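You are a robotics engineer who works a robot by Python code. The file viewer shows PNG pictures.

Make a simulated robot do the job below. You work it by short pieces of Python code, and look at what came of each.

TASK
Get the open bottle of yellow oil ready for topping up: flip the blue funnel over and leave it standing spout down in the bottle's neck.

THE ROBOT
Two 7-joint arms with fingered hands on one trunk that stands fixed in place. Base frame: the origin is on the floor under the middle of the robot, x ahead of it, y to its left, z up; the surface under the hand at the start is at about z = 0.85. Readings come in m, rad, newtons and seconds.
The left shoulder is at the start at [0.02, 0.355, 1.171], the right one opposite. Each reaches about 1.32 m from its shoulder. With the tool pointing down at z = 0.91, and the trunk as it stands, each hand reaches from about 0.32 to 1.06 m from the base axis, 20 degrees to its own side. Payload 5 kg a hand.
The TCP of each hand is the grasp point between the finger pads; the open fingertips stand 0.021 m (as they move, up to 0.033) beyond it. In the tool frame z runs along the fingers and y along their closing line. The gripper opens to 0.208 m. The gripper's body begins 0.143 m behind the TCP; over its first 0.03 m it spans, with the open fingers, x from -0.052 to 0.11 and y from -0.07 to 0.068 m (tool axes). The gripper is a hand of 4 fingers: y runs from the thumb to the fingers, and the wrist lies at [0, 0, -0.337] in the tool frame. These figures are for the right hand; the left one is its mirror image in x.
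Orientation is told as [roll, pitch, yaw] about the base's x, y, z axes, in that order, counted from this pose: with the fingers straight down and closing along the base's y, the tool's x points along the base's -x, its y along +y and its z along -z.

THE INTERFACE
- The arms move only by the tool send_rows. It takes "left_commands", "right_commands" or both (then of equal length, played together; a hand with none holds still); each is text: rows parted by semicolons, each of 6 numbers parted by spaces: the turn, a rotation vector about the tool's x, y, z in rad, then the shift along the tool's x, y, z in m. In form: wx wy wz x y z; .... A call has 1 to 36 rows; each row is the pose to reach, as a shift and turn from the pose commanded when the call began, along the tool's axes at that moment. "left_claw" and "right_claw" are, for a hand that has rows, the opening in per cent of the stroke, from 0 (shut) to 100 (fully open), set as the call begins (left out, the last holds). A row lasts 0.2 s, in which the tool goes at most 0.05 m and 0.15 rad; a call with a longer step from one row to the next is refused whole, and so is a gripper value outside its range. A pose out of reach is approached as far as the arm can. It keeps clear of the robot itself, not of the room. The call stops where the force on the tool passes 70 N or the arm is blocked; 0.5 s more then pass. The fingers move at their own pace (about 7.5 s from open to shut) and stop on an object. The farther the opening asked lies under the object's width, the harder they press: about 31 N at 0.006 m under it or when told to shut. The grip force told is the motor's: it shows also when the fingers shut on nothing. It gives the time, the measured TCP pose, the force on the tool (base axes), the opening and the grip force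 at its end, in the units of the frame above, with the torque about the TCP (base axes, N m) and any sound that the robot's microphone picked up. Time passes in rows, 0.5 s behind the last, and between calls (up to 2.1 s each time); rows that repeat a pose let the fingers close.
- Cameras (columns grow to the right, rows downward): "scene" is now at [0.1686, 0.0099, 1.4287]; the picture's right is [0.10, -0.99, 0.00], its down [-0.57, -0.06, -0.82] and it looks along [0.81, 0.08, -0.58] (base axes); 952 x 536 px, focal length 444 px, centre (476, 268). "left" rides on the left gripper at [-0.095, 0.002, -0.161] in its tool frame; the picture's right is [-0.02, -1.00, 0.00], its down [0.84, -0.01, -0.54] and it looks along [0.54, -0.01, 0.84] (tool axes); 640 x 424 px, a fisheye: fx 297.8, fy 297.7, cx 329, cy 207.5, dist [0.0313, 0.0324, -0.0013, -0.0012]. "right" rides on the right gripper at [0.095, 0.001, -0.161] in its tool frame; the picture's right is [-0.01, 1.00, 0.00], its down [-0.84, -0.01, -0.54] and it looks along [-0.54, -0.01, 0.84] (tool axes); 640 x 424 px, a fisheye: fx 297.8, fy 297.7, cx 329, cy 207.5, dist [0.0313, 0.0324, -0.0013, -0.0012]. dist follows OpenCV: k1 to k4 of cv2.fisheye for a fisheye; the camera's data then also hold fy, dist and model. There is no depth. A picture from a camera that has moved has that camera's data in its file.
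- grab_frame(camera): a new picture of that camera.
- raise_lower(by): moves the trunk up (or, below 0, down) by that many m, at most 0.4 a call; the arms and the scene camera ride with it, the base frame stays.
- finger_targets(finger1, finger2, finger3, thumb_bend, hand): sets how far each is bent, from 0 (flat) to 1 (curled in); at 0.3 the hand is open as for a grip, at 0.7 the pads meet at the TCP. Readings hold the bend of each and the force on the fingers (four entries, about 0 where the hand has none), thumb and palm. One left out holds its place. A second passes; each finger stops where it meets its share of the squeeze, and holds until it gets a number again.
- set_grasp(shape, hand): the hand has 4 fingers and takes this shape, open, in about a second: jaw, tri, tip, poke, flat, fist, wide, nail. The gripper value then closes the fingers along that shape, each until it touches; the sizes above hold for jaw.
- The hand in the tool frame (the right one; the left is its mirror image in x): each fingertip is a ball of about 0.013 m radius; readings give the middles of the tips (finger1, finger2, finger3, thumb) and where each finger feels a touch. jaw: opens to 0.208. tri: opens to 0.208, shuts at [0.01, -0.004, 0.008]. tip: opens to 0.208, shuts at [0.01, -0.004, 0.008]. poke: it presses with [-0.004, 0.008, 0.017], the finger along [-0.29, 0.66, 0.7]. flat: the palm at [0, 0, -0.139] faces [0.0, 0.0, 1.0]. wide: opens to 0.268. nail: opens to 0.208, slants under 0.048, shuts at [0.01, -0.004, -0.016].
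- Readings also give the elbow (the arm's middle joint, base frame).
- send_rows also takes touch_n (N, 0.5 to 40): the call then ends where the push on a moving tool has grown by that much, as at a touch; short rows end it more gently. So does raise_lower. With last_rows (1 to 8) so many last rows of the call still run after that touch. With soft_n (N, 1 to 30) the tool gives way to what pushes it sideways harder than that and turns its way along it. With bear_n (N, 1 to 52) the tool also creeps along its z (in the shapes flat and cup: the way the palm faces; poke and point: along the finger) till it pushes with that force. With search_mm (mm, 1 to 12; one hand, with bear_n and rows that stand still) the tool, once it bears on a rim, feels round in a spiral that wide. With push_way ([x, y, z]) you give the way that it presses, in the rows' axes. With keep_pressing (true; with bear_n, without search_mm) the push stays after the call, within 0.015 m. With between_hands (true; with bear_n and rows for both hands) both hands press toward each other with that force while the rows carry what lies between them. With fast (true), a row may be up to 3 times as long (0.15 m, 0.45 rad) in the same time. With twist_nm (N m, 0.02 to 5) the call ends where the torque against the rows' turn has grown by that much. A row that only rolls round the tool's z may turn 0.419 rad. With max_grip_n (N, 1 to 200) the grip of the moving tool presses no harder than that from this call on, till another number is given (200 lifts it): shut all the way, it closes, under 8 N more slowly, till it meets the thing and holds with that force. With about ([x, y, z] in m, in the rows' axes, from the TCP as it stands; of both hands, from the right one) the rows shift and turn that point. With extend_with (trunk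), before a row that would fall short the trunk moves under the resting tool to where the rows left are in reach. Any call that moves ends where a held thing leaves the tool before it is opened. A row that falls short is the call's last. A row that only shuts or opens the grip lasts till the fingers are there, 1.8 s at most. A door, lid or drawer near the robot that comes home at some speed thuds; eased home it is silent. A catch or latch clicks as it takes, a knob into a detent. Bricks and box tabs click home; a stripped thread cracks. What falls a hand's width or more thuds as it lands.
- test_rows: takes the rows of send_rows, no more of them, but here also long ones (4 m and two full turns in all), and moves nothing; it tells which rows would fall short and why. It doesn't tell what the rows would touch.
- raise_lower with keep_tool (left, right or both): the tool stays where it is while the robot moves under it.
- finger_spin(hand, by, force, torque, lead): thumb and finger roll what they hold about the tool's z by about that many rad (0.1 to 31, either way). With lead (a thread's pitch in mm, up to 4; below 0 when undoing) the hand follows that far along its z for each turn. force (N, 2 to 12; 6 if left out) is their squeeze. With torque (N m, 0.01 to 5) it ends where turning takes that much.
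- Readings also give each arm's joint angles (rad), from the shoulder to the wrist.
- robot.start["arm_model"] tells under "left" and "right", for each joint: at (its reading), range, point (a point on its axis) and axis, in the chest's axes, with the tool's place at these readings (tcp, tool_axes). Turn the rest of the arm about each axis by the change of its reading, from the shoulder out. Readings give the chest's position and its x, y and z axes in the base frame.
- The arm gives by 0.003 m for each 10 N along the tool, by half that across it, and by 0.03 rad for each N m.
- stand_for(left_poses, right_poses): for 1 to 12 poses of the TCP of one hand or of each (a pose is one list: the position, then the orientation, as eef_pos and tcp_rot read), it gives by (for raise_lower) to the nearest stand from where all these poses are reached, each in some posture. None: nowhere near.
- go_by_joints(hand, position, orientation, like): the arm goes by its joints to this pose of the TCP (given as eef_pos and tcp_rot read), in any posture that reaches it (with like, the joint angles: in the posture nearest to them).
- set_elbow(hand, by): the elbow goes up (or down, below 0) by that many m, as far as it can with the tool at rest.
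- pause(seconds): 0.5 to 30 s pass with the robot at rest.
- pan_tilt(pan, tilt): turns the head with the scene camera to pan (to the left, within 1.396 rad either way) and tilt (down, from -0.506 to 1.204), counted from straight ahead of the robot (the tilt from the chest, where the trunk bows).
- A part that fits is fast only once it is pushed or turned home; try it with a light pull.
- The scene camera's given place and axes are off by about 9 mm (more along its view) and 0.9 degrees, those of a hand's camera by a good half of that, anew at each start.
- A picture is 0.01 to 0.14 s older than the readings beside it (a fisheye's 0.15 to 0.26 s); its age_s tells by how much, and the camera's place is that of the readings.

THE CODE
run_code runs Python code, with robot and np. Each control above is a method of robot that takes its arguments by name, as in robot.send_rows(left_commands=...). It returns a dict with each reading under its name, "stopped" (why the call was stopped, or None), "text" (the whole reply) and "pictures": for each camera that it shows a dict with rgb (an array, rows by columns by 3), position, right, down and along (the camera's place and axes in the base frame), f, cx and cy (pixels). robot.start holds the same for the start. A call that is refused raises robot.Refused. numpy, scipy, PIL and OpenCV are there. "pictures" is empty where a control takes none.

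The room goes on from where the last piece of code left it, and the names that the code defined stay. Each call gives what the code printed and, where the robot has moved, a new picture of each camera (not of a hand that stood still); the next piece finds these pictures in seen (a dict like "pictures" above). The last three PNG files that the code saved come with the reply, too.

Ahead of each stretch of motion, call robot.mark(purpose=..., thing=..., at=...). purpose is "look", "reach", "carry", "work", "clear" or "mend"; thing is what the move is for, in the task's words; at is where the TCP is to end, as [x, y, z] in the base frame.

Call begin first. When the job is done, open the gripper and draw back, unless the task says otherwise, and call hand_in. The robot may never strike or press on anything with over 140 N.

Request:
begin()

```text
The code runs in /workdir/runs/start0.
clock: 0.0
left_eef_pos: [0.5396, 0.1838, 1.3802]
left_tcp_rot: [0.0, -0.001, 0.0]
left_wrist_force: [-0.1, 0.6, 0.4]
left_ft_torque: [0.02, -0.02, 0.0]
left_width: 0.2081
left_grasp_force: 0.0
left_shape: jaw
left_bend: [0.3, 0.3, 0.3, 0.3]
left_finger forces: [0.0, 0.0, 0.0, 0.0, 0.0, 0.0]
left_fingertips: [[-0.0295, 0.1167, 0.0085], [0.0294, 0.1167, 0.0082], [0.0287, -0.1173, 0.0076], [-0.0287, -0.1171, 0.008]]
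left_joint angles: [2.33, 0.482, -1.494, 1.482, -0.883, 2.011, -0.382]
left_elbow: [0.3595, 0.5583, 1.4973]
right_eef_pos: [0.6009, -0.3074, 1.4186]
right_tcp_rot: [-0.001, 0.0, -0.001]
right_wrist_force: [0.4, 0.7, -0.4]
right_ft_torque: [0.02, 0.0, 0.02]
right_width: 0.2078
right_grasp_force: 0.1
right_shape: jaw
right_bend: [0.3, 0.3, 0.3, 0.3]
right_finger forces: [0.0, 0.0, 0.0, 0.0, 0.1, 0.0]
right_fingertips: [[0.029, 0.116, 0.0091], [-0.0286, 0.1162, 0.0093], [-0.0292, -0.1159, 0.009], [0.0293, -0.1162, 0.0082]]
right_joint angles: [2.517, 0.545, -1.84, 1.3, -0.845, 2.011, 2.381]
right_elbow: [0.2944, -0.5902, 1.5318]
trunk travel left (down, up): [-0.549, 0.072]
chest position: [0.0005, -0.0007, 1.1714]
chest axes: [[1.0, 0.0, -0.0016], [0.0, 1.0, 0.0], [0.0016, 0.0, 1.0]]
head pan, tilt: [0.101, 0.614]
at 0 s; pictures: scene, right, left
```

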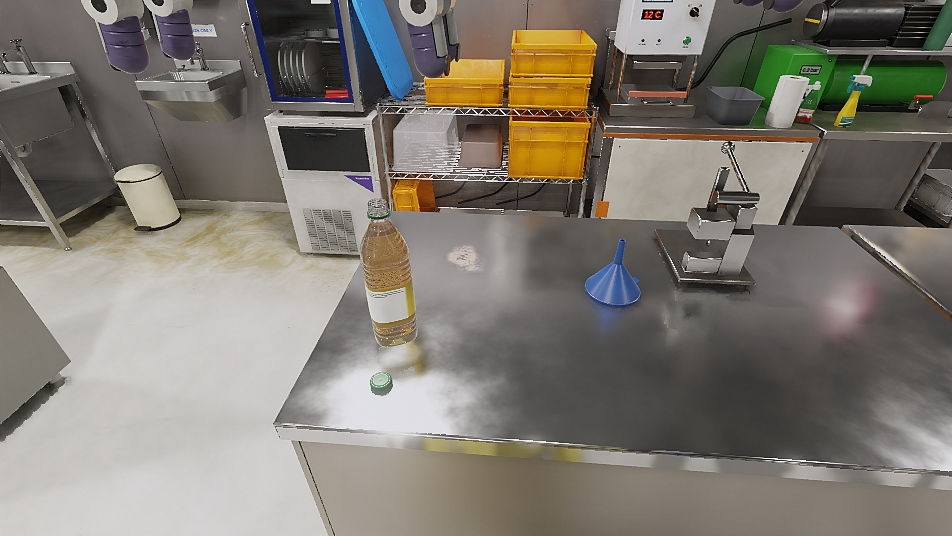

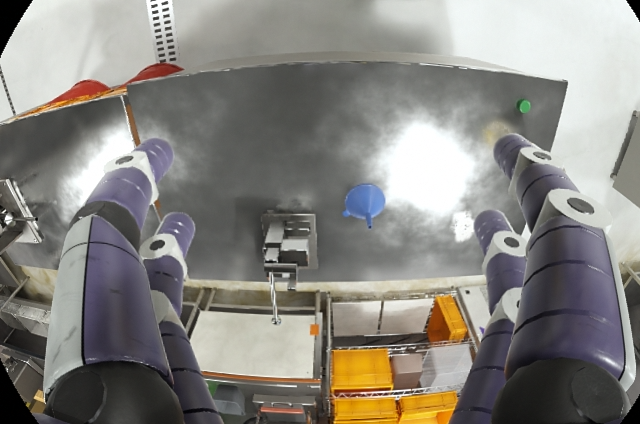

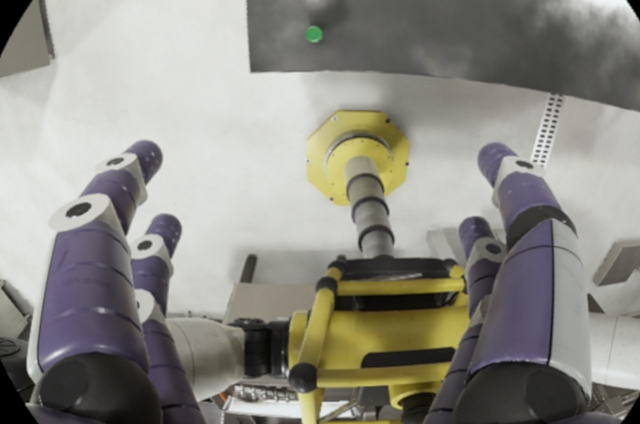

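```python
import cv2, json
from PIL import Image
S=robot.start
print(S.keys())
for k,p in S['pictures'].items():
    print(k,{a:(b if a!='rgb' else b.shape) for a,b in p.items()})
print(S['arm_model'])
def crop(p,x0,y0,x1,y1,s,name):
    im=p['rgb'][y0:y1,x0:x1]
    im=cv2.resize(im,None,fx=s,fy=s,interpolation=cv2.INTER_CUBIC)
    Image.fromarray(im).save(name)
P0=S['pictures']
crop(P0['scene'],560,220,680,330,8,'a.png')
crop(P0['scene'],330,185,450,410,5,'b.png')
crop(P0['right'],320,160,420,260,9,'c.png')
```

```text
dict_keys(['stopped', 'text', 'clock', 'left_eef_pos', 'left_tcp_rot', 'left_wrist_force', 'left_ft_torque', 'left_width', 'left_grasp_force', 'left_shape', 'left_bend', 'left_finger forces', 'left_fingertips', 'left_joint angles', 'left_elbow', 'right_eef_pos', 'right_tcp_rot', 'right_wrist_force', 'right_ft_torque', 'right_width', 'right_grasp_force', 'right_shape', 'right_bend', 'right_finger forces', 'right_fingertips', 'right_joint angles', 'right_elbow', 'trunk travel left (down, up)', 'chest position', 'chest axes', 'head pan, tilt', 'pictures', 'arm_model'])
scene {'position': array([0.1686, 0.0099, 1.4287]), 'right': array([ 0.1004, -0.995 ,  0.    ]), 'down': array([-0.5733, -0.0578, -0.8173]), 'along': array([ 0.8132,  0.082 , -0.5762]), 'f': 444.1, 'cx': 476.0, 'cy': 268.0, 'age_s': 0.021, 'rgb': (536, 952, 3)}
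right {'position': array([ 0.5074, -0.3046,  1.5797]), 'right': array([ 1.490e-02,  9.999e-01, -6.000e-04]), 'down': array([ 0.8421, -0.0123,  0.5392]), 'along': array([ 0.5391, -0.0085, -0.8422]), 'f': 297.8, 'cx': 329.0, 'cy': 207.5, 'fy': 297.7, 'dist': array([ 0.0313,  0.0324, -0.0013, -0.0012]), 'model': 'fisheye', 'age_s': 0.199, 'rgb': (424, 640, 3)}
left {'position': array([0.6356, 0.1851, 1.5393]), 'right': array([ 1.590e-02, -9.999e-01, -3.000e-04]), 'down': array([-0.8427, -0.0136,  0.5383]), 'along': array([-0.5382, -0.0083, -0.8428]), 'f': 297.8, 'cx': 329.0, 'cy': 207.5, 'fy': 297.7, 'dist': array([ 0.0313,  0.0324, -0.0013, -0.0012]), 'model': 'fisheye', 'age_s': 0.176, 'rgb': (424, 640, 3)}
{'left': {'at': [2.33019, 0.48171, -1.49348, 1.48213, -0.88383, 2.00992, -0.3824], 'range': [[-1.15192, 2.96706], [-0.40143, 2.56563], [-2.56563, 2.56563], [0.03491, 2.51327], [-2.86234, 2.86234], [-2.00713, 2.00713], [-3.00197, 3.00197]], 'point': [[0.02, 0.2686, 0.0], [0.02, 0.3553, 0.0], [0.1183, 0.4261, 0.0933], [0.3581, 0.5585, 0.3248], [0.4318, 0.4523, 0.4104], [0.5398, 0.1839, 0.5468], [0.5399, 0.1839, 0.4918]], 'axis': [[0.0, -1.0, 0.0], [-0.6884, 0.0, 0.7253], [-0.6428, -0.4632, -0.6101], [0.7123, -0.0684, -0.6985], [-0.3377, 0.8391, -0.4265], [0.9275, 0.3739, 0.0013], [-0.0018, 0.0009, 1.0]], 'slides': [False, False, False, False, False, False, False], 'tcp': [0.5404, 0.1836, 0.2096], 'tool_axes': [[-1.0, -0.0009, -0.0018], [-0.0008, 1.0, -0.0009], [0.0018, -0.0009, -1.0]]}, 'right': {'at': [2.51642, 0.54419, -1.83923, 1.29957, -0.84474, 2.00992, 2.3815], 'range': [[-1.15192, 2.96706], [-0.40143, 2.56563], [-2.56563, 2.56563], [0.03491, 2.51327], [-2.86234, 2.86234], [-2.00713, 2.00713], [-3.00197, 3.00197]], 'point': [[0.02, -0.2686, 0.0], [0.02, -0.3553, 0.0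], [0.0966, -0.4345, 0.1061], [0.294, -0.5885, 0.3628], [0.4007, -0.5165, 0.4493], [0.5999, -0.3067, 0.5857], [0.6, -0.3067, 0.5307]], 'axis': [[0.0, -1.0, 0.0], [0.8108, 0.0, -0.5853], [0.5007, -0.5178, 0.6937], [-0.7014, 0.2269, 0.6757], [0.6228, 0.656, 0.4263], [-0.7248, 0.689, -0.0012], [0.0017, 0.0, -1.0]], 'slides': [False, False, False, False, False, False, False], 'tcp': [0.6005, -0.3067, 0.2485], 'tool_axes': [[-1.0, -0.0001, -0.0017], [-0.0001, 1.0, 0.0], [0.0017, 0.0, -1.0]]}}
at 0 s; pictures: a.png, b.png, c.png
```

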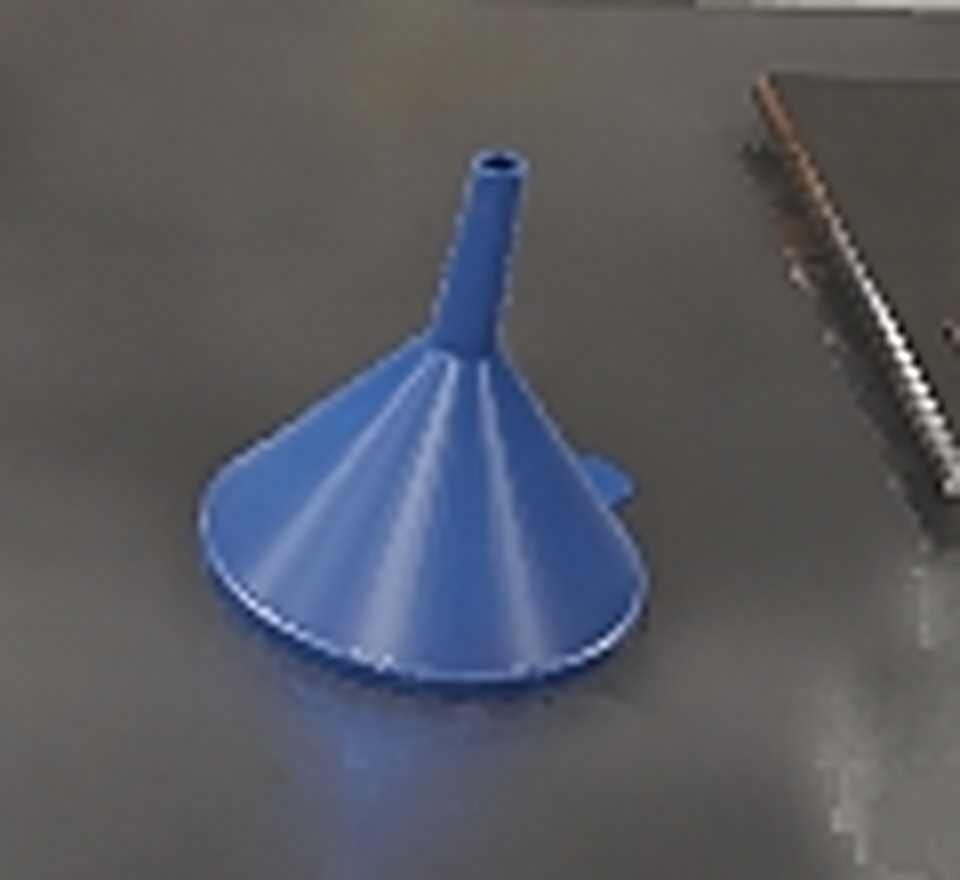

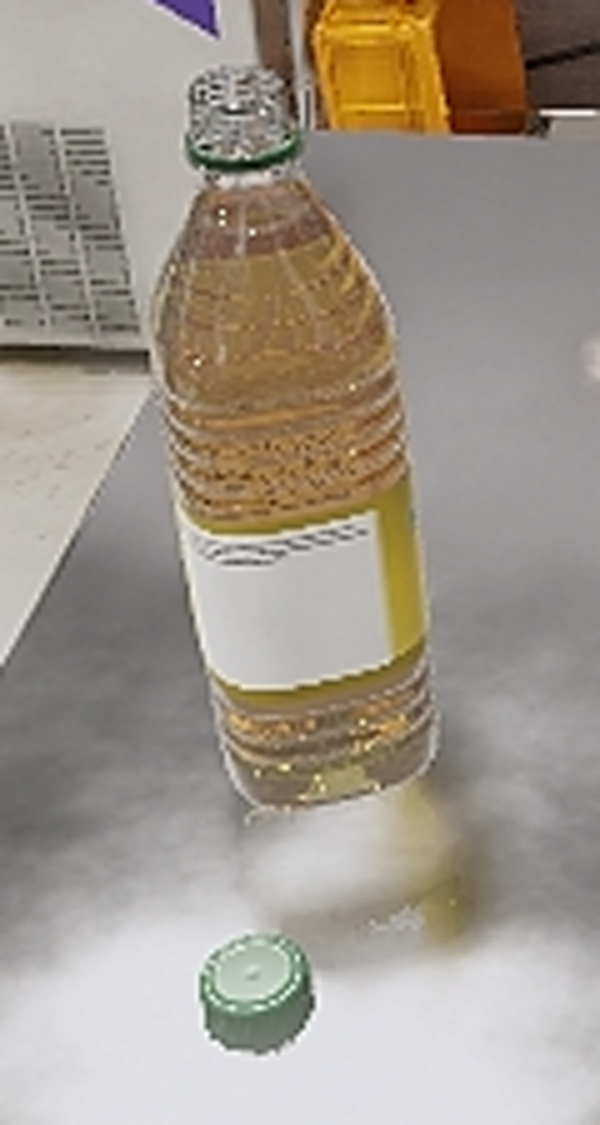

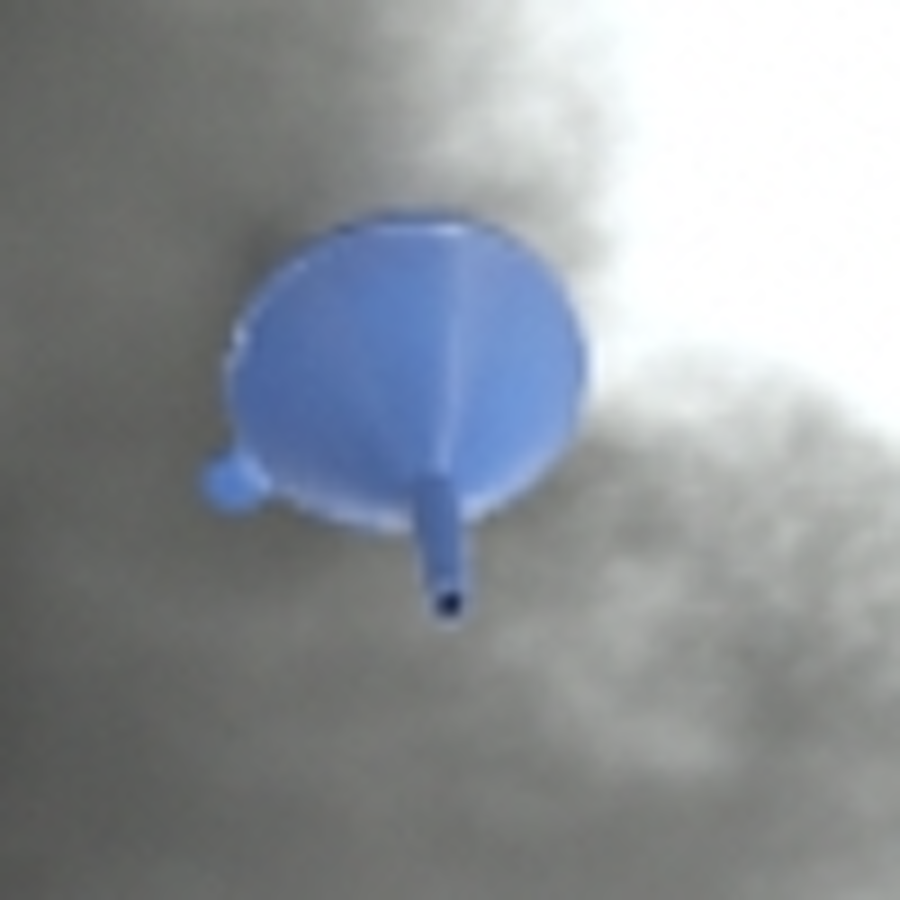

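```python
from scipy.spatial.transform import Rotation as Rot
from scipy.optimize import least_squares
def ray(p,u,v):
    if p.get('model')=='fisheye':
        K=np.array([[p['f'],0,p['cx']],[0,p['fy'],p['cy']],[0,0,1]])
        xd=(u-p['cx'])/p['f']; yd=(v-p['cy'])/p['fy']
        rd=np.hypot(xd,yd); k=p['dist']; th=rd
        for i in range(30):
            f=th*(1+k[0]*th**2+k[1]*th**4+k[2]*th**6+k[3]*th**8)-rd
            df=1+3*k[0]*th**2+5*k[1]*th**4+7*k[2]*th**6+9*k[3]*th**8
            th-=f/df
        d=np.array([xd/rd*np.sin(th),yd/rd*np.sin(th),np.cos(th)])
    else:
        d=np.array([(u-p['cx'])/p['f'],(v-p['cy'])/p['f'],1.])
    d=d[0]*p['right']+d[1]*p['down']+d[2]*p['along']
    return np.array(p['position']),d/np.linalg.norm(d)
def proj(p,X):
    X=np.atleast_2d(X)-p['position']
    c=np.stack([X@p['right'],X@p['down'],X@p['along']],1)
    if p.get('model')=='fisheye':
        r=np.hypot(c[:,0],c[:,1]); th=np.arctan2(r,c[:,2]); k=p['dist']
        td=th*(1+k[0]*th**2+k[1]*th**4+k[2]*th**6+k[3]*th**8)
        return np.stack([p['cx']+p['f']*td*c[:,0]/r,p['cy']+p['fy']*td*c[:,1]/r],1)
    return np.stack([p['cx']+p['f']*c[:,0]/c[:,2],p['cy']+p['f']*c[:,1]/c[:,2]],1)
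def onz(p,u,v,z):
    o,d=ray(p,u,v); return o+d*(z-o[2])/d[2]
def tri(rs):
    A=np.zeros((3,3));b=np.zeros(3)
    for o,d in rs:
        M=np.eye(3)-np.outer(d,d);A+=M;b+=M@o
    X=np.linalg.solve(A,b)
    return X,[np.linalg.norm(np.cross(X-o,d)) for o,d in rs]
np.set_printoptions(precision=4,suppress=True,linewidth=150)
sc,rt,lf=P0['scene'],P0['right'],P0['left']
print('tip',tri([ray(sc,621.9,239.9),ray(rt,369.4,226.5)]))
print('tab',tri([ray(sc,560+605/8-.5,220+484/8-.5),ray(rt,320+232/9-.5,160+484/9-.5)]))
print('cap',tri([ray(sc,330+255/5-.5,185+972/5-.5),ray(rt,524.5,106),ray(lf,314,34)]))
for z in (0.85,0.86):
  print('rim',onz(sc,560+198/8-.5,220+520/8,z),onz(sc,560+648/8-.5,220+585/8,z))
  print('rim',onz(rt,320+226/9-.5,160+380/9,z),onz(rt,320+590/9-.5,160+365/9,z),onz(rt,320+410/9-.5,160+208/9,z),onz(rt,320+400/9-.5,160+530/9,z))
print('bottle base',onz(sc,330+335/5,185+760/5,0.85))
for z in (1.08,1.1,1.12,1.14): print(onz(sc,330+238/5-.5,185+88/5-.5,z))
crop(rt,480,70,580,170,9,'a.png')
crop(lf,270,0,370,90,9,'b.png')
crop(sc,640,130,780,300,6,'c.png')
```

```text
tip (array([ 0.9666, -0.2072,  0.9553]), [np.float64(0.0012060796642763148), np.float64(0.0012060796642759453)])
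tab (array([ 1.0072, -0.2652,  0.829 ]), [np.float64(0.002778366190621452), np.float64(0.0027783661906212063)])
cap (array([0.643 , 0.217 , 0.8627]), [np.float64(0.003733091840320462), np.float64(0.0060394030485684804), np.float64(0.0032186848984919548)])
rim [ 0.9457 -0.1451  0.85  ] [ 0.9291 -0.2596  0.85  ]
rim [ 0.9571 -0.2668  0.85  ] [ 0.953  -0.1492  0.85  ] [ 0.8954 -0.2105  0.85  ] [ 1.0165 -0.2079  0.85  ]
rim [ 0.9322 -0.1425  0.86  ] [ 0.9159 -0.2549  0.86  ]
rim [ 0.9509 -0.2673  0.86  ] [ 0.9468 -0.1514  0.86  ] [ 0.8901 -0.2118  0.86  ] [ 1.0096 -0.2092  0.86  ]
bottle base [0.7498 0.2157 0.85  ]
[0.84   0.2492 1.08  ]
[0.8015 0.2354 1.1   ]
[0.763  0.2217 1.12  ]
[0.7245 0.208  1.14  ]
at 0 s; pictures: a.png, b.png, c.png
```

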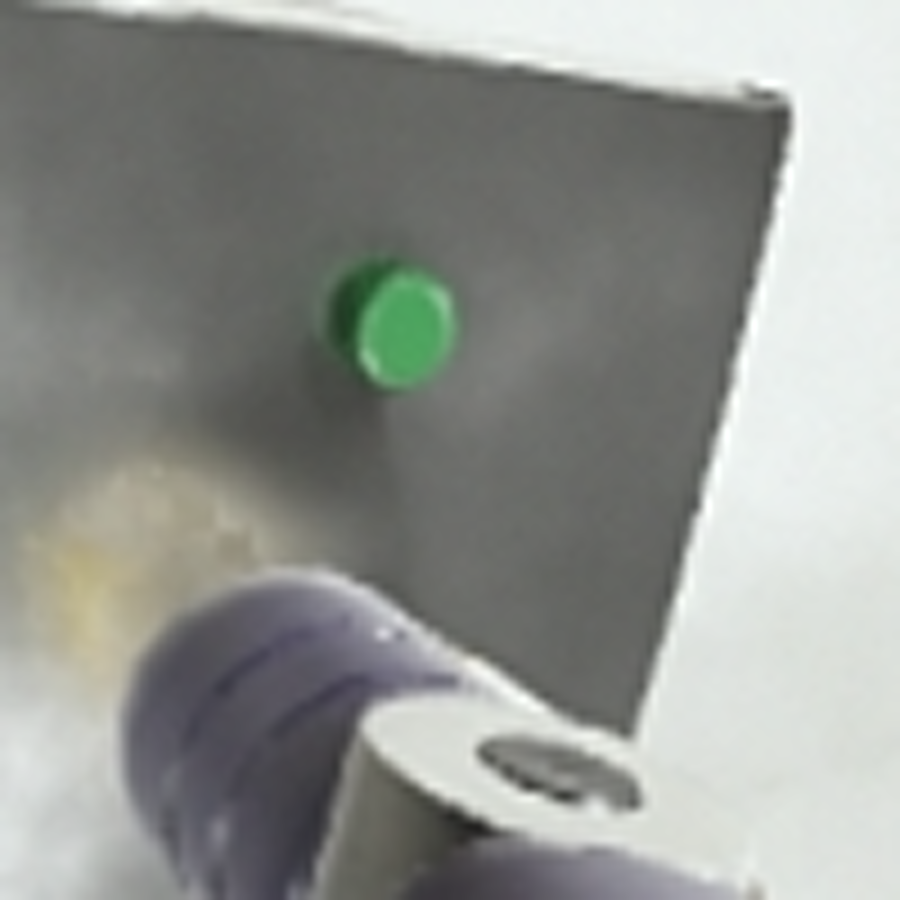

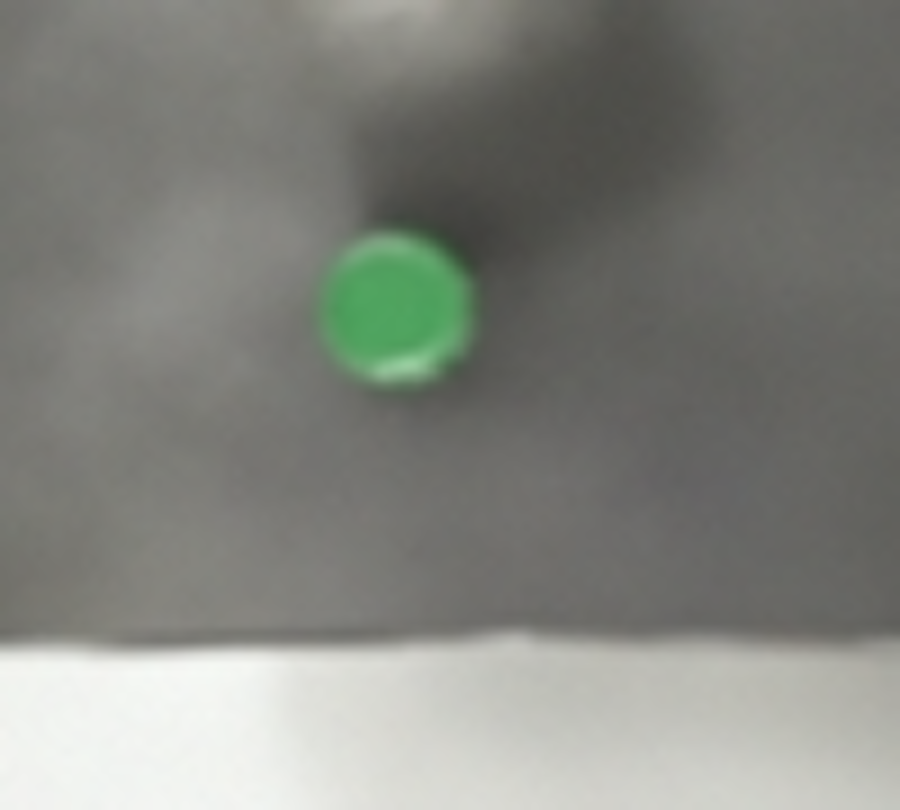

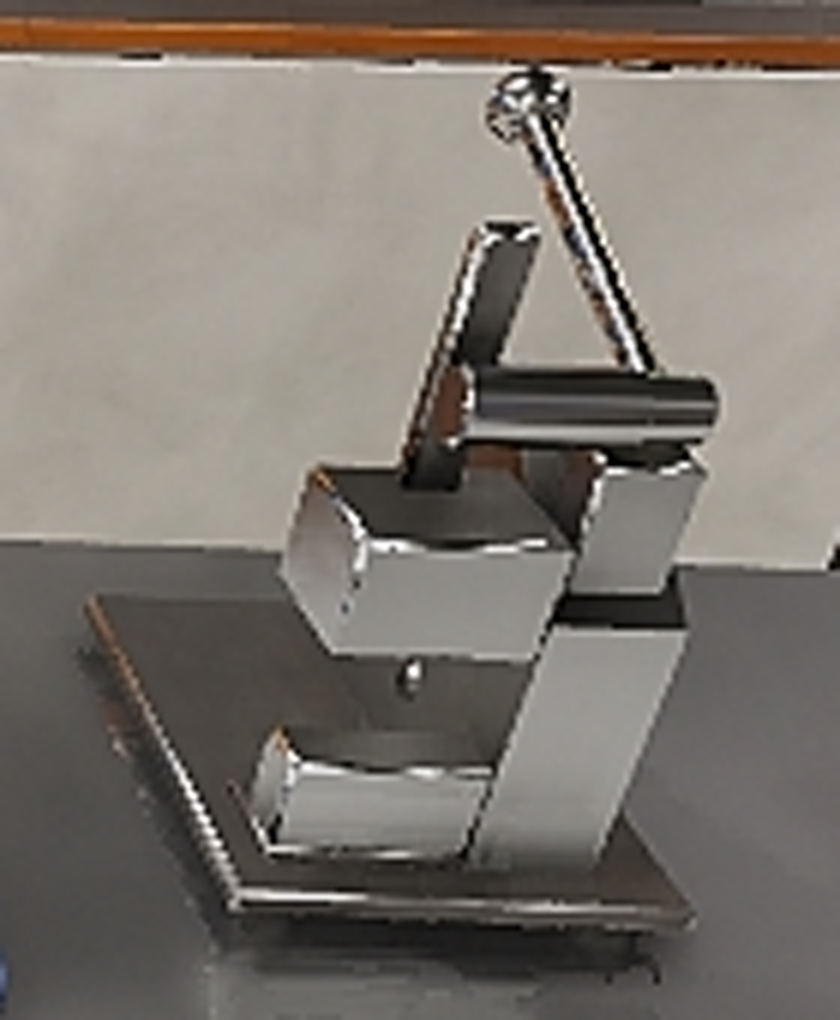

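```python
R0=np.diag([-1.,1,-1])
def rot_of(rpy): return Rot.from_euler('xyz',rpy).as_matrix()@R0
def rpy_of(R): return Rot.from_matrix(R@R0.T).as_euler('xyz')
AM=S['arm_model']['right']
def fk(q,chest=np.array(S['chest position']),CA=np.array(S['chest axes']).T,allp=False):
    R=np.eye(3);t=np.zeros(3);pts=[]
    for i in range(7):
        a=np.array(AM['axis'][i]);a=a/np.linalg.norm(a);p=np.array(AM['point'][i])
        pts.append(R@p+t)
        Ri=Rot.from_rotvec(a*(q[i]-AM['at'][i])).as_matrix()
        t=t+R@(p-Ri@p);R=R@Ri
    P=chest+CA@(R@np.array(AM['tcp'])+t);RR=CA@R@np.array(AM['tool_axes']).T
    if allp: return P,RR,[chest+CA@p for p in pts]
    return P,RR
q0=np.array(S['right_joint angles'])
print(fk(q0))
def side(yaw,tilt,roll=0):
    y,t=np.radians(yaw),np.radians(tilt)
    z=np.array([np.cos(t)*np.cos(y),np.cos(t)*np.sin(y),-np.sin(t)])
    x=np.array([np.sin(t)*np.cos(y),np.sin(t)*np.sin(y),np.cos(t)])
    return np.stack([x,np.cross(z,x),z],1)@Rot.from_rotvec([0,0,np.radians(roll)]).as_matrix()
lo,hi=np.array(AM['range']).T
def ik(P,R,q):
    def f(x):
        p,r=fk(x)
        return np.concatenate([(p-P)*10,Rot.from_matrix(r@R.T).as_rotvec()*3,(x-q)*0.05])
    s=least_squares(f,np.clip(q,lo+1e-3,hi-1e-3),bounds=(lo,hi))
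    return s.x,np.linalg.norm(s.fun[:6])
def rows_of(poses,P,R):
    out=[]
    for p,r in poses:
        w=Rot.from_matrix(R.T@r).as_rotvec();d=R.T@(p-P)
        out.append(' '.join('%.5f'%v for v in list(w)+list(d)))
    return '; '.join(out)
Ps=np.array(S['right_eef_pos']);Rs=rot_of(S['right_tcp_rot'])
print(side(0,90,180))
for sg in (1,-1):
    q=q0.copy();print('sign',sg)
    Pg=np.array([0.955,-0.208,0.93])
    for s in np.linspace(0,1,21)[1:]:
        q,e=ik(Ps+(Pg-Ps)*s,side(15*s,90-75*s,sg*180*(1-s)),q)
        if round(s*20)%4==0: print(round(s,2),q,round(e,3),fk(q,allp=True)[2][3])
    qg=q.copy()
    for sg2 in (1,-1):
      q=qg.copy();print(' flip',sg2)
      Pb=np.array([0.755,0.22,1.17])
      for s in np.linspace(0,1,21)[1:]:
        q,e=ik(Pg+(Pb-Pg)*s,side(15+40*s,15-30*s,sg2*180*s),q)
        if round(s*20)%5==0: print('  ',round(s,2),q,round(e,3),fk(q,allp=True)[2][3])
print('table edge',[onz(sc,u,v,0.85) for u,v in [(274,425),(600,447),(950,470),(390,211),(840,227)]])
print('press',[onz(sc,u,v,0.87) for u,v in [(679,281),(655,230),(755,283)]],[onz(rt,u,v,0.87) for u,v in [(315,214),(317,268),(262,213)]])
```

```text
(array([ 0.6011, -0.3083,  1.4189]), array([[-1.    ,  0.0002, -0.0004],
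       [ 0.0002,  1.    , -0.001 ],
       [ 0.0004, -0.001 , -1.    ]]))
[[-1. -0.  0.]
 [-0.  1.  0.]
 [-0. -0. -1.]]
sign 1
0.2 [ 2.3962  0.6613 -1.7507  1.5887 -1.1186  1.7238  1.8173] 0.0 [ 0.3139 -0.6401  1.4784]
0.4 [ 2.2663  0.7519 -1.7518  1.8331 -1.4394  1.4326  1.2854] 0.0 [ 0.3301 -0.6774  1.4202]
0.6 [ 2.1382  0.8002 -1.8582  1.9975 -1.8682  1.1352  0.8361] 0.0 [ 0.3474 -0.6968  1.3665]
0.8 [ 1.9861  0.7802 -2.0266  2.0266 -2.4785  0.9012  0.5536] 0.0 [ 0.3802 -0.6908  1.3114]
1.0 [ 0.5255  0.2973 -0.355   1.8619 -2.8623  0.9416 -1.3412] 0.145 [ 0.2963 -0.493   0.7636]
 flip 1
   0.25 [ 0.391  -0.2529 -0.0475  1.9605 -2.8399  1.0176 -1.2069] 0.0 [ 0.242  -0.2268  0.7294]
   0.5 [ 0.36   -0.4014 -0.0713  1.9929 -2.7046  1.0182 -0.6134] 0.0 [ 0.2194 -0.1545  0.746 ]
   0.75 [ 0.3654 -0.4014 -0.2066  1.9698 -2.5645  0.9355  0.159 ] 0.0 [ 0.2204 -0.1499  0.7487]
   1.0 [ 0.4134 -0.4014 -0.3444  1.8897 -2.4079  0.8101  0.9242] 0.0 [ 0.2384 -0.1454  0.76  ]
 flip -1
   0.25 [ 0.4179 -0.0423 -0.2038  1.9606 -2.8493  0.9505 -2.5154] 0.0 [ 0.2595 -0.327   0.7207]
   0.5 [ 0.5415  0.196  -0.5257  1.993  -2.8387  0.7582 -2.9408] 0.0 [ 0.3069 -0.437   0.756 ]
   0.75 [ 1.0886  0.5037 -1.1084  1.954  -2.8623  0.5244 -3.002 ] 0.472 [ 0.4375 -0.5729  0.971 ]
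   1.0 [ 1.8523  0.3761 -1.7123  1.9269 -2.8623  0.592  -3.002 ] 1.278 [ 0.4905 -0.509   1.301 ]
sign -1
0.2 [ 2.5569  0.6213 -1.9902  1.5886 -0.9924  1.5975  3.002 ] 0.0 [ 0.2733 -0.6251  1.5246]
0.4 [ 2.7348  0.4752 -2.5656  1.6159 -0.6051  1.0041  3.002 ] 0.962 [ 0.2327 -0.5712  1.5834]
0.6 [ 2.4582  0.7477 -2.5656  1.7798 -0.3472  0.2945  3.002 ] 1.758 [ 0.2897 -0.6877  1.4517]
0.8 [ 2.2048  0.668  -2.3123  2.0266  0.6261 -0.7729  2.6676] 0.001 [ 0.3717 -0.6501  1.3976]
1.0 [ 1.2777  0.786  -1.5047  1.8718  0.0458 -0.8338  3.002 ] 0.001 [ 0.3909 -0.6904  1.0615]
 flip 1
   0.25 [ 0.6804  0.4829 -0.7176  1.9607  0.1484 -0.8041  3.002 ] 0.0 [ 0.3328 -0.571   0.8288]
   0.5 [ 0.44   -0.0236 -0.3394  1.9931  0.3914 -0.848   3.002 ] 0.0 [ 0.2683 -0.3317  0.7252]
   0.75 [ 0.3412 -0.4014 -0.1429  1.8983  0.8297 -0.8773  3.002 ] 0.432 [ 0.2108 -0.1521  0.7432]
   1.0 [ 1.0616  0.3201 -1.1774  1.8888  2.8249  0.4264  2.912 ] 0.005 [ 0.4589 -0.4838  0.942 ]
 flip -1
   0.25 [ 1.4784  0.7299 -1.7405  1.9608 -0.1529 -0.8062  2.4904] 0.0 [ 0.4223 -0.6685  1.1272]
   0.5 [ 1.6737  0.6052 -1.9476  1.9932 -0.3731 -0.8229  2.0215] 0.0 [ 0.4584 -0.6175  1.2021]
   0.75 [ 1.8513  0.4169 -2.1175  1.97   -0.5734 -0.9006  1.5751] 0.0 [ 0.4861 -0.5334  1.2846]
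   1.0 [ 2.0031  0.1813 -2.2447  1.8899 -0.707  -1.0322  1.1143] 0.0 [ 0.4904 -0.4193  1.3617]
table edge [array([0.5464, 0.3538, 0.85  ]), array([ 0.5585, -0.1301,  0.85  ]), array([ 0.5713, -0.6044,  0.85  ]), array([1.2336, 0.3563, 0.85  ]), array([ 1.2647, -0.8317,  0.85  ])]
press [array([ 0.9528, -0.3388,  0.87  ]), array([ 1.1648, -0.3367,  0.87  ]), array([ 0.9615, -0.4944,  0.87  ])] [array([ 0.9833, -0.3523,  0.87  ]), array([ 1.1984, -0.3549,  0.87  ]), array([ 0.9779, -0.5069,  0.87  ])]
at 0 s; pictures: none, as the robot has not moved
```

```python
def iksw(P,R,ez,seed):
    def f(x):
        p,r,pts=fk(x,allp=True)
        return np.concatenate([(p-P)*10,Rot.from_matrix(r@R.T).as_rotvec()*3,[(pts[3][2]-ez)*3]])
    s=least_squares(f,seed)
    return s.x,np.linalg.norm(s.fun)
Pg=np.array([0.958,-0.208,0.925]);Pb=np.array([0.76,0.22,1.14])
for yaw in (-10,0,15,30,45):
    for ez in (1.3,1.1,0.9):
        q,e=iksw(Pg,side(yaw,10),ez,np.array([1.5,0.7,-1.5,1.9,-2.7,0.9,0]))
        print('g',yaw,ez,q,round(e,3))
for yaw in (15,30,45,60):
    for ez in (1.3,1.1,0.9):
        q,e=iksw(Pb,side(yaw,-10,180),ez,np.array([1.5,0.3,-1.5,1.9,-2.7,0.9,2]))
        print('b',yaw,ez,q,round(e,3))
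for yaw in (0,15,30):
  for sg in (1,-1):
    poses=[(Ps+(Pg-Ps)*s,side(yaw*s,90-80*s,sg*180*(1-s))) for s in np.linspace(0,1,13)[1:]]
    print(yaw,sg,robot.test_rows(right_commands=rows_of(poses,Ps,Rs))['text'])
```

```text
g -10 1.3 [ 1.889   0.2854 -2.3902  1.7919 -2.8732  1.3763  0.7394] 0.0
g -10 1.1 [ 1.4325  0.525  -1.7721  1.7919 -3.1749  1.4385  0.2175] 0.0
g -10 0.9 [ 0.9228  0.4675 -1.1199  1.7919 -3.4514  1.3538 -0.2683] 0.0
g 0 1.3 [ 1.9007  0.3925 -2.4131  1.8472 -3.0662  1.2241  0.7374] 0.0
g 0 1.1 [ 1.4229  0.6344 -1.763   1.8472 -3.2361  1.219   0.1877] 0.0
g 0 0.9 [ 0.883   0.5632 -1.0694  1.8471 -3.3732  1.1384 -0.33  ] 0.0
g 15 1.3 [ 1.9244  0.528  -2.4644  1.856  -3.3794  0.945   0.8126] 0.0
g 15 1.1 [ 1.4036  0.7762 -1.7348  1.856  -3.3165  0.8346  0.159 ] 0.0
g 15 0.9 [ 0.815   0.6723 -0.9573  1.856  -3.1781  0.7809 -0.513 ] 0.0
g 30 1.3 [ 1.9458  0.61   -2.5237  1.7758 -3.8259  0.6774  1.0996] 0.0
g 30 1.1 [ 1.3848  0.8658 -1.6964  1.7758 -3.4242  0.4108  0.1906] 0.0
g 30 0.9 [ 0.7658  0.7245 -0.8347  1.7758 -2.6801  0.4628 -1.013 ] 0.0
g 45 1.3 [ 1.951   0.6137 -2.5933  1.6126 -4.5161  0.6002  1.7116] 0.0
g 45 1.1 [ 1.378   0.8844 -1.6661  1.6127 -5.337   0.0728  2.0516] 0.0
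g 45 0.9 [ 0.7648  0.7123 -0.7332  1.6127 -1.6678  0.4465 -2.0531] 0.0
b 15 1.3 [ 1.8601 -0.0863 -1.9936  1.8474 -3.1174  1.6475  3.6335] 0.0
b 15 1.1 [ 1.4368  0.0206 -1.6358  1.8474 -3.465   1.5761  3.1687] 0.0
b 15 0.9 [ 0.9859 -0.038  -1.2516  1.8474 -3.7597  1.3504  2.7308] 0.0
b 30 1.3 [ 1.8587  0.0774 -2.023   1.9384 -3.3233  1.3676  3.6974] 0.0
b 30 1.1 [ 1.4354  0.188  -1.6267  1.9383 -3.4904  1.2429  3.2308] 0.0
b 30 0.9 [ 0.9857  0.1172 -1.2045  1.9383 -3.5881  1.0511  2.741 ] 0.0
b 45 1.3 [ 1.8647  0.2149 -2.0638  1.9409 -3.5754  1.0472  3.8588] 0.0
b 45 1.1 [ 1.4301  0.3301 -1.6065  1.9408 -3.5545  0.8502  3.3343] 0.0
b 45 0.9 [ 0.9713  0.2366 -1.1242  1.9408 -3.3691  0.6903  2.6688] 0.0
b 60 1.3 [ 1.8726  0.2981 -2.108   1.8547 -3.9724  0.7678  4.2163] 0.0
b 60 1.1 [ 1.4241  0.4177 -1.5791  1.8546 -3.7763  0.4396  3.5977] 0.0
b 60 0.9 [ 0.9564  0.2954 -1.0277  1.8546 -2.8295  0.3393  2.2371] 0.0
0 1 every row is in reach
right fingertips at the last pose, as now bent (base frame): [[0.972, -0.322, 0.952], [0.962, -0.322, 0.895], [0.962, -0.09, 0.895], [0.971, -0.089, 0.953]]
0 -1 right hand would fall short: row 4, 5, 6, 7, 8, 9, 10, 11, 12 (row 4: joint 3, 7 at its end (1 is at the shoulder); short by 0.044 m and 0.262 rad; another posture of the arm reaches the last pose; with extend_with the robot looks for a place from which the rows are in reach)
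right fingertips at the last pose, as now bent (base frame): [[0.972, -0.322, 0.952], [0.962, -0.322, 0.895], [0.962, -0.09, 0.895], [0.971, -0.089, 0.953]]
15 1 right hand would fall short: row 11, 12 (row 11: joint 5 at its end (1 is at the shoulder); short by 0.024 m and 0.157 rad; another posture of the arm reaches the last pose; with extend_with the robot looks for a place from which the rows are in reach)
right fingertips at the last pose, as now bent (base frame): [[1.002, -0.315, 0.952], [0.992, -0.317, 0.895], [0.932, -0.093, 0.895], [0.94, -0.09, 0.953]]
15 -1 right hand would fall short: row 4, 5, 6, 7, 8, 9, 10, 11, 12 (row 4: joint 3, 7 at its end (1 is at the shoulder); short by 0.035 m and 0.192 rad; another posture of the arm reaches the last pose; with extend_with the robot looks for a place from which the rows are in reach)
right fingertips at the last pose, as now bent (base frame): [[1.002, -0.315, 0.952], [0.992, -0.317, 0.895], [0.932, -0.093, 0.895], [0.94, -0.09, 0.953]]
30 1 every row is in reach
right fingertips at the last pose, as now bent (base frame): [[1.028, -0.3, 0.952], [1.02, -0.305, 0.895], [0.904, -0.104, 0.895], [0.911, -0.099, 0.953]]
30 -1 right hand would fall short: row 4, 5, 6, 7, 8, 9, 10, 11, 12 (row 4: joint 3, 7 at its end (1 is at the shoulder); short by 0.018 m and 0.105 rad; another posture of the arm reaches the last pose; with extend_with the robot looks for a place from which the rows are in reach)
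right fingertips at the last pose, as now bent (base frame): [[1.028, -0.3, 0.952], [1.02, -0.305, 0.895], [0.904, -0.104, 0.895], [0.911, -0.099, 0.953]]
at 0 s; pictures: scene
```

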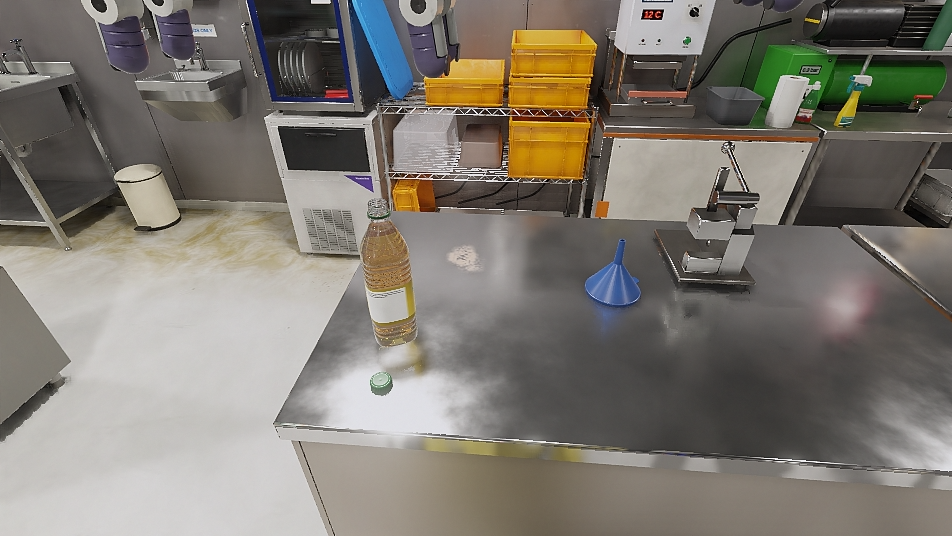

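```python
Rg=side(15,10)
Ppre=Pg-Rg[:,2]*0.13+np.array([0,0,0.035])
print(Ppre)
for ez,seed in ((1.3,[1.92,.53,-2.46,1.86,-.24,-.95,-2.33]),(1.25,[1.92,.53,-2.46,1.86,-.24,-.95,-2.33]),(0.95,[.9,.67,-1,1.86,0,-.8,2.7])):
    q1,e=iksw(Ppre,Rg,ez,np.array(seed));print(q1,e)
    for s in np.linspace(0,1,9):
        p,r,pts=fk(q0+(q1-q0)*s,allp=True)
        u=(Ppre-Ps)/np.linalg.norm(Ppre-Ps)
        print('  ',p,r[:,2],'wrist',pts[5],'elb',pts[3],round(np.linalg.norm(np.cross(p-Ps,u)),3))
```

```text
[ 0.8343 -0.2411  0.9826]
[ 1.9888  0.7836 -2.3834  2.2029 -0.1948 -1.0435 -2.5715] 1.0600133948451306e-10
   [ 0.6011 -0.3083  1.4189] [-0.0004 -0.001  -1.    ] wrist [ 0.6012 -0.308   1.7561] elb [ 0.2948 -0.5896  1.5337] 0.001
   [ 0.6646 -0.2181  1.3372] [ 0.0684  0.2446 -0.9672] wrist [ 0.6415 -0.3006  1.6633] elb [ 0.3151 -0.6037  1.5075] 0.077
   [ 0.7103 -0.1346  1.2728] [ 0.1254  0.4809 -0.8678] wrist [ 0.668  -0.2968  1.5654] elb [ 0.3328 -0.6176  1.4798] 0.15
   [ 0.7468 -0.0695  1.2248] [ 0.1996  0.6725 -0.7127] wrist [ 0.6795 -0.2963  1.4651] elb [ 0.3477 -0.6314  1.451 ] 0.207
   [ 0.7811 -0.033   1.1872] [ 0.3138  0.788  -0.5297] wrist [ 0.6753 -0.2988  1.3658] elb [ 0.3597 -0.6451  1.4213] 0.239
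   [ 0.815  -0.0321  1.1501] [ 0.4734  0.8051 -0.3573] wrist [ 0.6554 -0.3036  1.2706] elb [ 0.3687 -0.6586  1.3911] 0.236
   [ 0.843  -0.0693  1.1046] [ 0.6597  0.7149 -0.2317] wrist [ 0.6206 -0.3104  1.1828] elb [ 0.3748 -0.6718  1.3606] 0.195
   [ 0.8538 -0.1417  1.0472] [ 0.834   0.524  -0.1728] wrist [ 0.5725 -0.3184  1.1054] elb [ 0.3779 -0.6849  1.3301] 0.115
   [ 0.8343 -0.2411  0.9826] [ 0.9513  0.2549 -0.1736] wrist [ 0.5136 -0.3271  1.0412] elb [ 0.378  -0.6976  1.3   ] 0.0
[ 1.8591  0.8626 -2.2175  2.2029 -0.1739 -1.0202 -2.7168] 5.948106839530526e-15
   [ 0.6011 -0.3083  1.4189] [-0.0004 -0.001  -1.    ] wrist [ 0.6012 -0.308   1.7561] elb [ 0.2948 -0.5896  1.5337] 0.001
   [ 0.6631 -0.2169  1.3365] [ 0.0581  0.2627 -0.9631] wrist [ 0.6435 -0.3055  1.6613] elb [ 0.3184 -0.6078  1.5013] 0.078
   [ 0.7064 -0.1314  1.2749] [ 0.1054  0.5142 -0.8512] wrist [ 0.6708 -0.3048  1.5619] elb [ 0.3381 -0.6258  1.4671] 0.153
   [ 0.741  -0.0651  1.2323] [ 0.1744  0.7139 -0.6781] wrist [ 0.6822 -0.3059  1.461 ] elb [ 0.3536 -0.6433  1.4314] 0.213
   [ 0.7751 -0.0288  1.2005] [ 0.2901  0.8291 -0.4779] wrist [ 0.6773 -0.3084  1.3616] elb [ 0.3648 -0.6604  1.3948] 0.245
   [ 0.8107 -0.0292  1.1671] [ 0.4571  0.8387 -0.296 ] wrist [ 0.6565 -0.312   1.2669] elb [ 0.3716 -0.677   1.3578] 0.242
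   [ 0.8413 -0.0681  1.1212] [ 0.6531  0.7368 -0.1749] wrist [ 0.621  -0.3165  1.1802] elb [ 0.3741 -0.6932  1.321 ] 0.2
   [ 0.854  -0.1417  1.0579] [ 0.8345  0.5337 -0.1369] wrist [ 0.5726 -0.3216  1.1041] elb [ 0.3723 -0.7088  1.2849] 0.119
   [ 0.8343 -0.2411  0.9826] [ 0.9513  0.2549 -0.1736] wrist [ 0.5136 -0.3271  1.0412] elb [ 0.3664 -0.7238  1.25  ] 0.0
[ 0.8213  0.8861 -0.9882  2.2029 -0.0007 -0.955   2.7274] 1.311451708994227e-11
   [ 0.6011 -0.3083  1.4189] [-0.0004 -0.001  -1.    ] wrist [ 0.6012 -0.308   1.7561] elb [ 0.2948 -0.5896  1.5337] 0.001
   [ 0.6483 -0.1721  1.3237] [-0.0339  0.3578 -0.9332] wrist [ 0.6597 -0.2927  1.6384] elb [ 0.3549 -0.608   1.4642] 0.12
   [ 0.6616 -0.0517  1.2794] [-0.0863  0.6864 -0.722 ] wrist [ 0.6907 -0.2831  1.5229] elb [ 0.3976 -0.6264  1.3852] 0.234
   [0.6747 0.0279 1.2775] [-0.0698  0.9114 -0.4056] wrist [ 0.6982 -0.2794  1.4143] elb [ 0.4216 -0.6446  1.3013] 0.311
   [0.7094 0.0541 1.2889] [ 0.068   0.9946 -0.0784] wrist [ 0.6865 -0.2813  1.3154] elb [ 0.4267 -0.6626  1.2166] 0.338
   [0.7659 0.0276 1.2792] [0.3165 0.9363 0.1521] wrist [ 0.6591 -0.2881  1.2279] elb [ 0.4137 -0.6804  1.1356] 0.316
   [ 0.8244 -0.0407  1.2239] [0.6079 0.7654 0.2112] wrist [ 0.6194 -0.2988  1.1527] elb [ 0.3843 -0.6978  1.0621] 0.251
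   [ 0.8557 -0.1354  1.1193] [0.8471 0.5245 0.0859] wrist [ 0.5701 -0.3123  1.0904] elb [ 0.3412 -0.7147  0.9994] 0.146
   [ 0.8343 -0.2411  0.9826] [ 0.9513  0.2549 -0.1736] wrist [ 0.5136 -0.3271  1.0412] elb [ 0.2876 -0.7312  0.95  ] 0.0
at 0 s; pictures: none, as the robot has not moved
```

```python
Rg=side(25,10)
Rpre=side(25,18)
Ppre=Pg-Rg[:,2]*0.10+np.array([0,0,0.045])
robot.mark(purpose='reach',thing='blue funnel',at=[float(v) for v in Pg])
r=robot.set_grasp(shape='tip',hand='right')
print(r['text'])
q1,e=iksw(Ppre,Rpre,1.3,np.array([1.92,.53,-2.46,1.86,-.24,-.95,-2.33]));print(Ppre,q1,e)
for s in np.linspace(0,1,9):
    p,rr,pts=fk(q0+(q1-q0)*s,allp=True)
    u=(Ppre-Ps)/np.linalg.norm(Ppre-Ps)
    print('  ',p,rr[:,2],'wrist',pts[5],'elb',pts[3],round(np.linalg.norm(np.cross(p-Ps,u)),3))
```

```text
clock: 0.9
left_eef_pos: [0.5396, 0.1838, 1.3802]
left_tcp_rot: [-0.002, -0.001, 0.0]
left_wrist_force: [-0.4, -0.4, -0.6]
left_ft_torque: [0.03, -0.05, -0.02]
left_width: 0.2081
left_grasp_force: 0.2
left_shape: jaw
left_bend: [0.3, 0.3, 0.3, 0.3]
left_finger forces: [0.0, 0.0, 0.0, 0.0, 0.0, 0.0]
left_fingertips: [[-0.0295, 0.1167, 0.0085], [0.0294, 0.1167, 0.0082], [0.0287, -0.1173, 0.0076], [-0.0287, -0.1171, 0.008]]
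left_joint angles: [2.33, 0.482, -1.494, 1.482, -0.883, 2.011, -0.382]
left_elbow: [0.3595, 0.5583, 1.4973]
right_eef_pos: [0.601, -0.3074, 1.4186]
right_tcp_rot: [-0.001, 0.0, -0.001]
right_wrist_force: [-0.5, -0.2, 0.3]
right_ft_torque: [0.01, 0.04, -0.03]
right_width: 0.2078
right_grasp_force: 0.1
right_shape: tip
right_bend: [0.3, 0.3, 0.3, 0.3]
right_finger forces: [0.1, 0.1, 0.1, 0.0, 0.0, 0.0]
right_fingertips: [[0.029, 0.116, 0.0091], [-0.0286, 0.1162, 0.0093], [-0.0292, -0.1159, 0.009], [0.0293, -0.1162, 0.0082]]
right_joint angles: [2.517, 0.545, -1.84, 1.3, -0.845, 2.011, 2.381]
right_elbow: [0.2921, -0.5892, 1.5357]
trunk travel left (down, up): [-0.549, 0.072]
chest position: [0.0005, -0.0007, 1.1714]
chest axes: [[1.0, 0.0, -0.0016], [0.0, 1.0, 0.0], [0.0016, 0.0, 1.0]]
head pan, tilt: [0.101, 0.614]
[ 0.8687 -0.2496  0.9874] [ 2.0301  0.8887 -2.3189  2.0732 -0.047  -0.5925 -2.771 ] 5.961435437536606e-15
   [ 0.6011 -0.3083  1.4189] [-0.0004 -0.001  -1.    ] wrist [ 0.6012 -0.308   1.7561] elb [ 0.2948 -0.5896  1.5337] 0.001
   [ 0.6513 -0.2345  1.3472] [ 0.0343  0.2394 -0.9703] wrist [ 0.6397 -0.3152  1.6744] elb [ 0.3111 -0.6094  1.5067] 0.063
   [ 0.6896 -0.1653  1.2914] [ 0.0654  0.4706 -0.8799] wrist [ 0.6675 -0.324   1.5881] elb [ 0.3245 -0.6289  1.4783] 0.124
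   [ 0.724  -0.1103  1.25  ] [ 0.1201  0.6629 -0.7391] wrist [ 0.6835 -0.3339  1.4992] elb [ 0.3348 -0.6479  1.449 ] 0.173
   [ 0.7608 -0.0783  1.2164] [ 0.2191  0.7895 -0.5733] wrist [ 0.6869 -0.3445  1.4097] elb [ 0.342  -0.6664  1.4191] 0.201
   [ 0.8015 -0.0753  1.1808] [ 0.3673  0.8306 -0.4186] wrist [ 0.6776 -0.3554  1.322 ] elb [ 0.346  -0.6843  1.3889] 0.201
   [ 0.8408 -0.1043  1.1334] [ 0.5486  0.7762 -0.3108] wrist [ 0.6558 -0.3661  1.2382] elb [ 0.3468 -0.7017  1.3588] 0.169
   [ 0.8678 -0.1642  1.0684] [ 0.7281  0.6284 -0.2737] wrist [ 0.6222 -0.3761  1.1607] elb [ 0.3444 -0.7184  1.329 ] 0.102
   [ 0.8687 -0.2496  0.9874] [ 0.862   0.4019 -0.309 ] wrist [ 0.5781 -0.3851  1.0916] elb [ 0.3388 -0.7344  1.3   ] 0.0
at 1 s; pictures: scene
```

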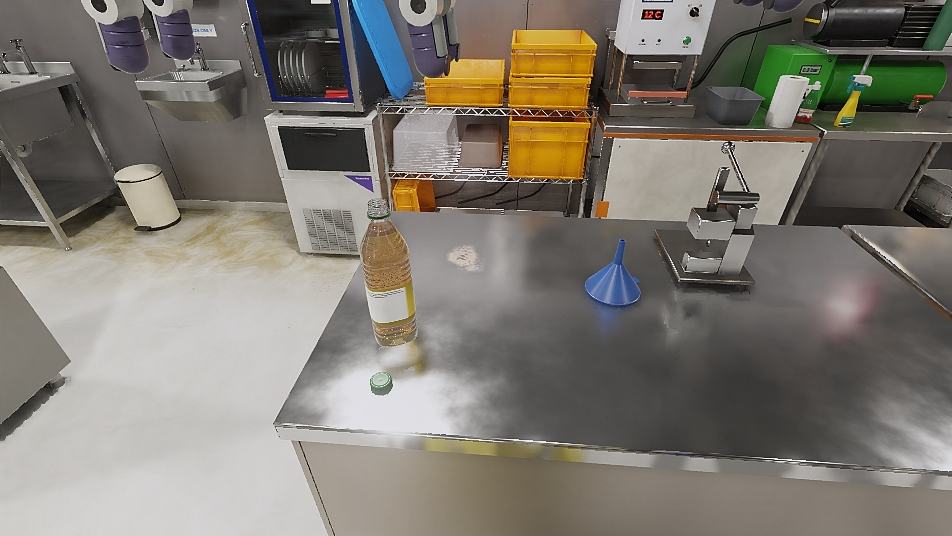

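```python
Rpre=side(25,15)
Ppre=np.array([0.862,-0.253,0.995])
q1,e=iksw(Ppre,Rpre,1.32,np.array([1.92,.53,-2.46,1.86,-.24,-.95,-2.33]));print(q1,e)
robot.mark(purpose='reach',thing='blue funnel',at=[float(v) for v in Ppre])
def show(r):
    print('stopped:',r['stopped'])
    print('\n'.join(l for l in r['text'].split('\n') if not l.startswith('left_')))
r=robot.go_by_joints(hand='right',position=Ppre.tolist(),orientation=rpy_of(Rpre).tolist(),like=q1.tolist())
show(r)
```

```text
[ 2.0902  0.8648 -2.4213  2.0965 -0.2146 -0.6376 -2.586 ] 6.6943791026650245e-15
stopped: None
clock: 9.2
right_eef_pos: [0.8632, -0.2522, 0.9952]
right_tcp_rot: [0.0, 1.31, -2.706]
right_wrist_force: [0.1, 0.2, -0.1]
right_ft_torque: [0.02, 0.01, 0.01]
right_width: 0.2078
right_grasp_force: 0.0
right_shape: tip
right_bend: [0.3, 0.3, 0.3, 0.3]
right_finger forces: [0.0, 0.0, 0.1, 0.1, 0.0, 0.0]
right_fingertips: [[0.029, 0.1173, 0.0088], [-0.0299, 0.1167, 0.0092], [-0.0292, -0.1159, 0.009], [0.0293, -0.1162, 0.0082]]
right_joint angles: [2.094, 0.866, -2.424, 2.098, -0.218, -0.637, -2.581]
right_elbow: [0.3376, -0.7268, 1.3228]
trunk travel left (down, up): [-0.549, 0.072]
chest position: [-0.0003, 0.0005, 1.1708]
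chest axes: [[1.0, 0.0, -0.0016], [0.0, 1.0, -0.0001], [0.0016, 0.0001, 1.0]]
head pan, tilt: [0.101, 0.614]
at 9 s; pictures: scene, right
```

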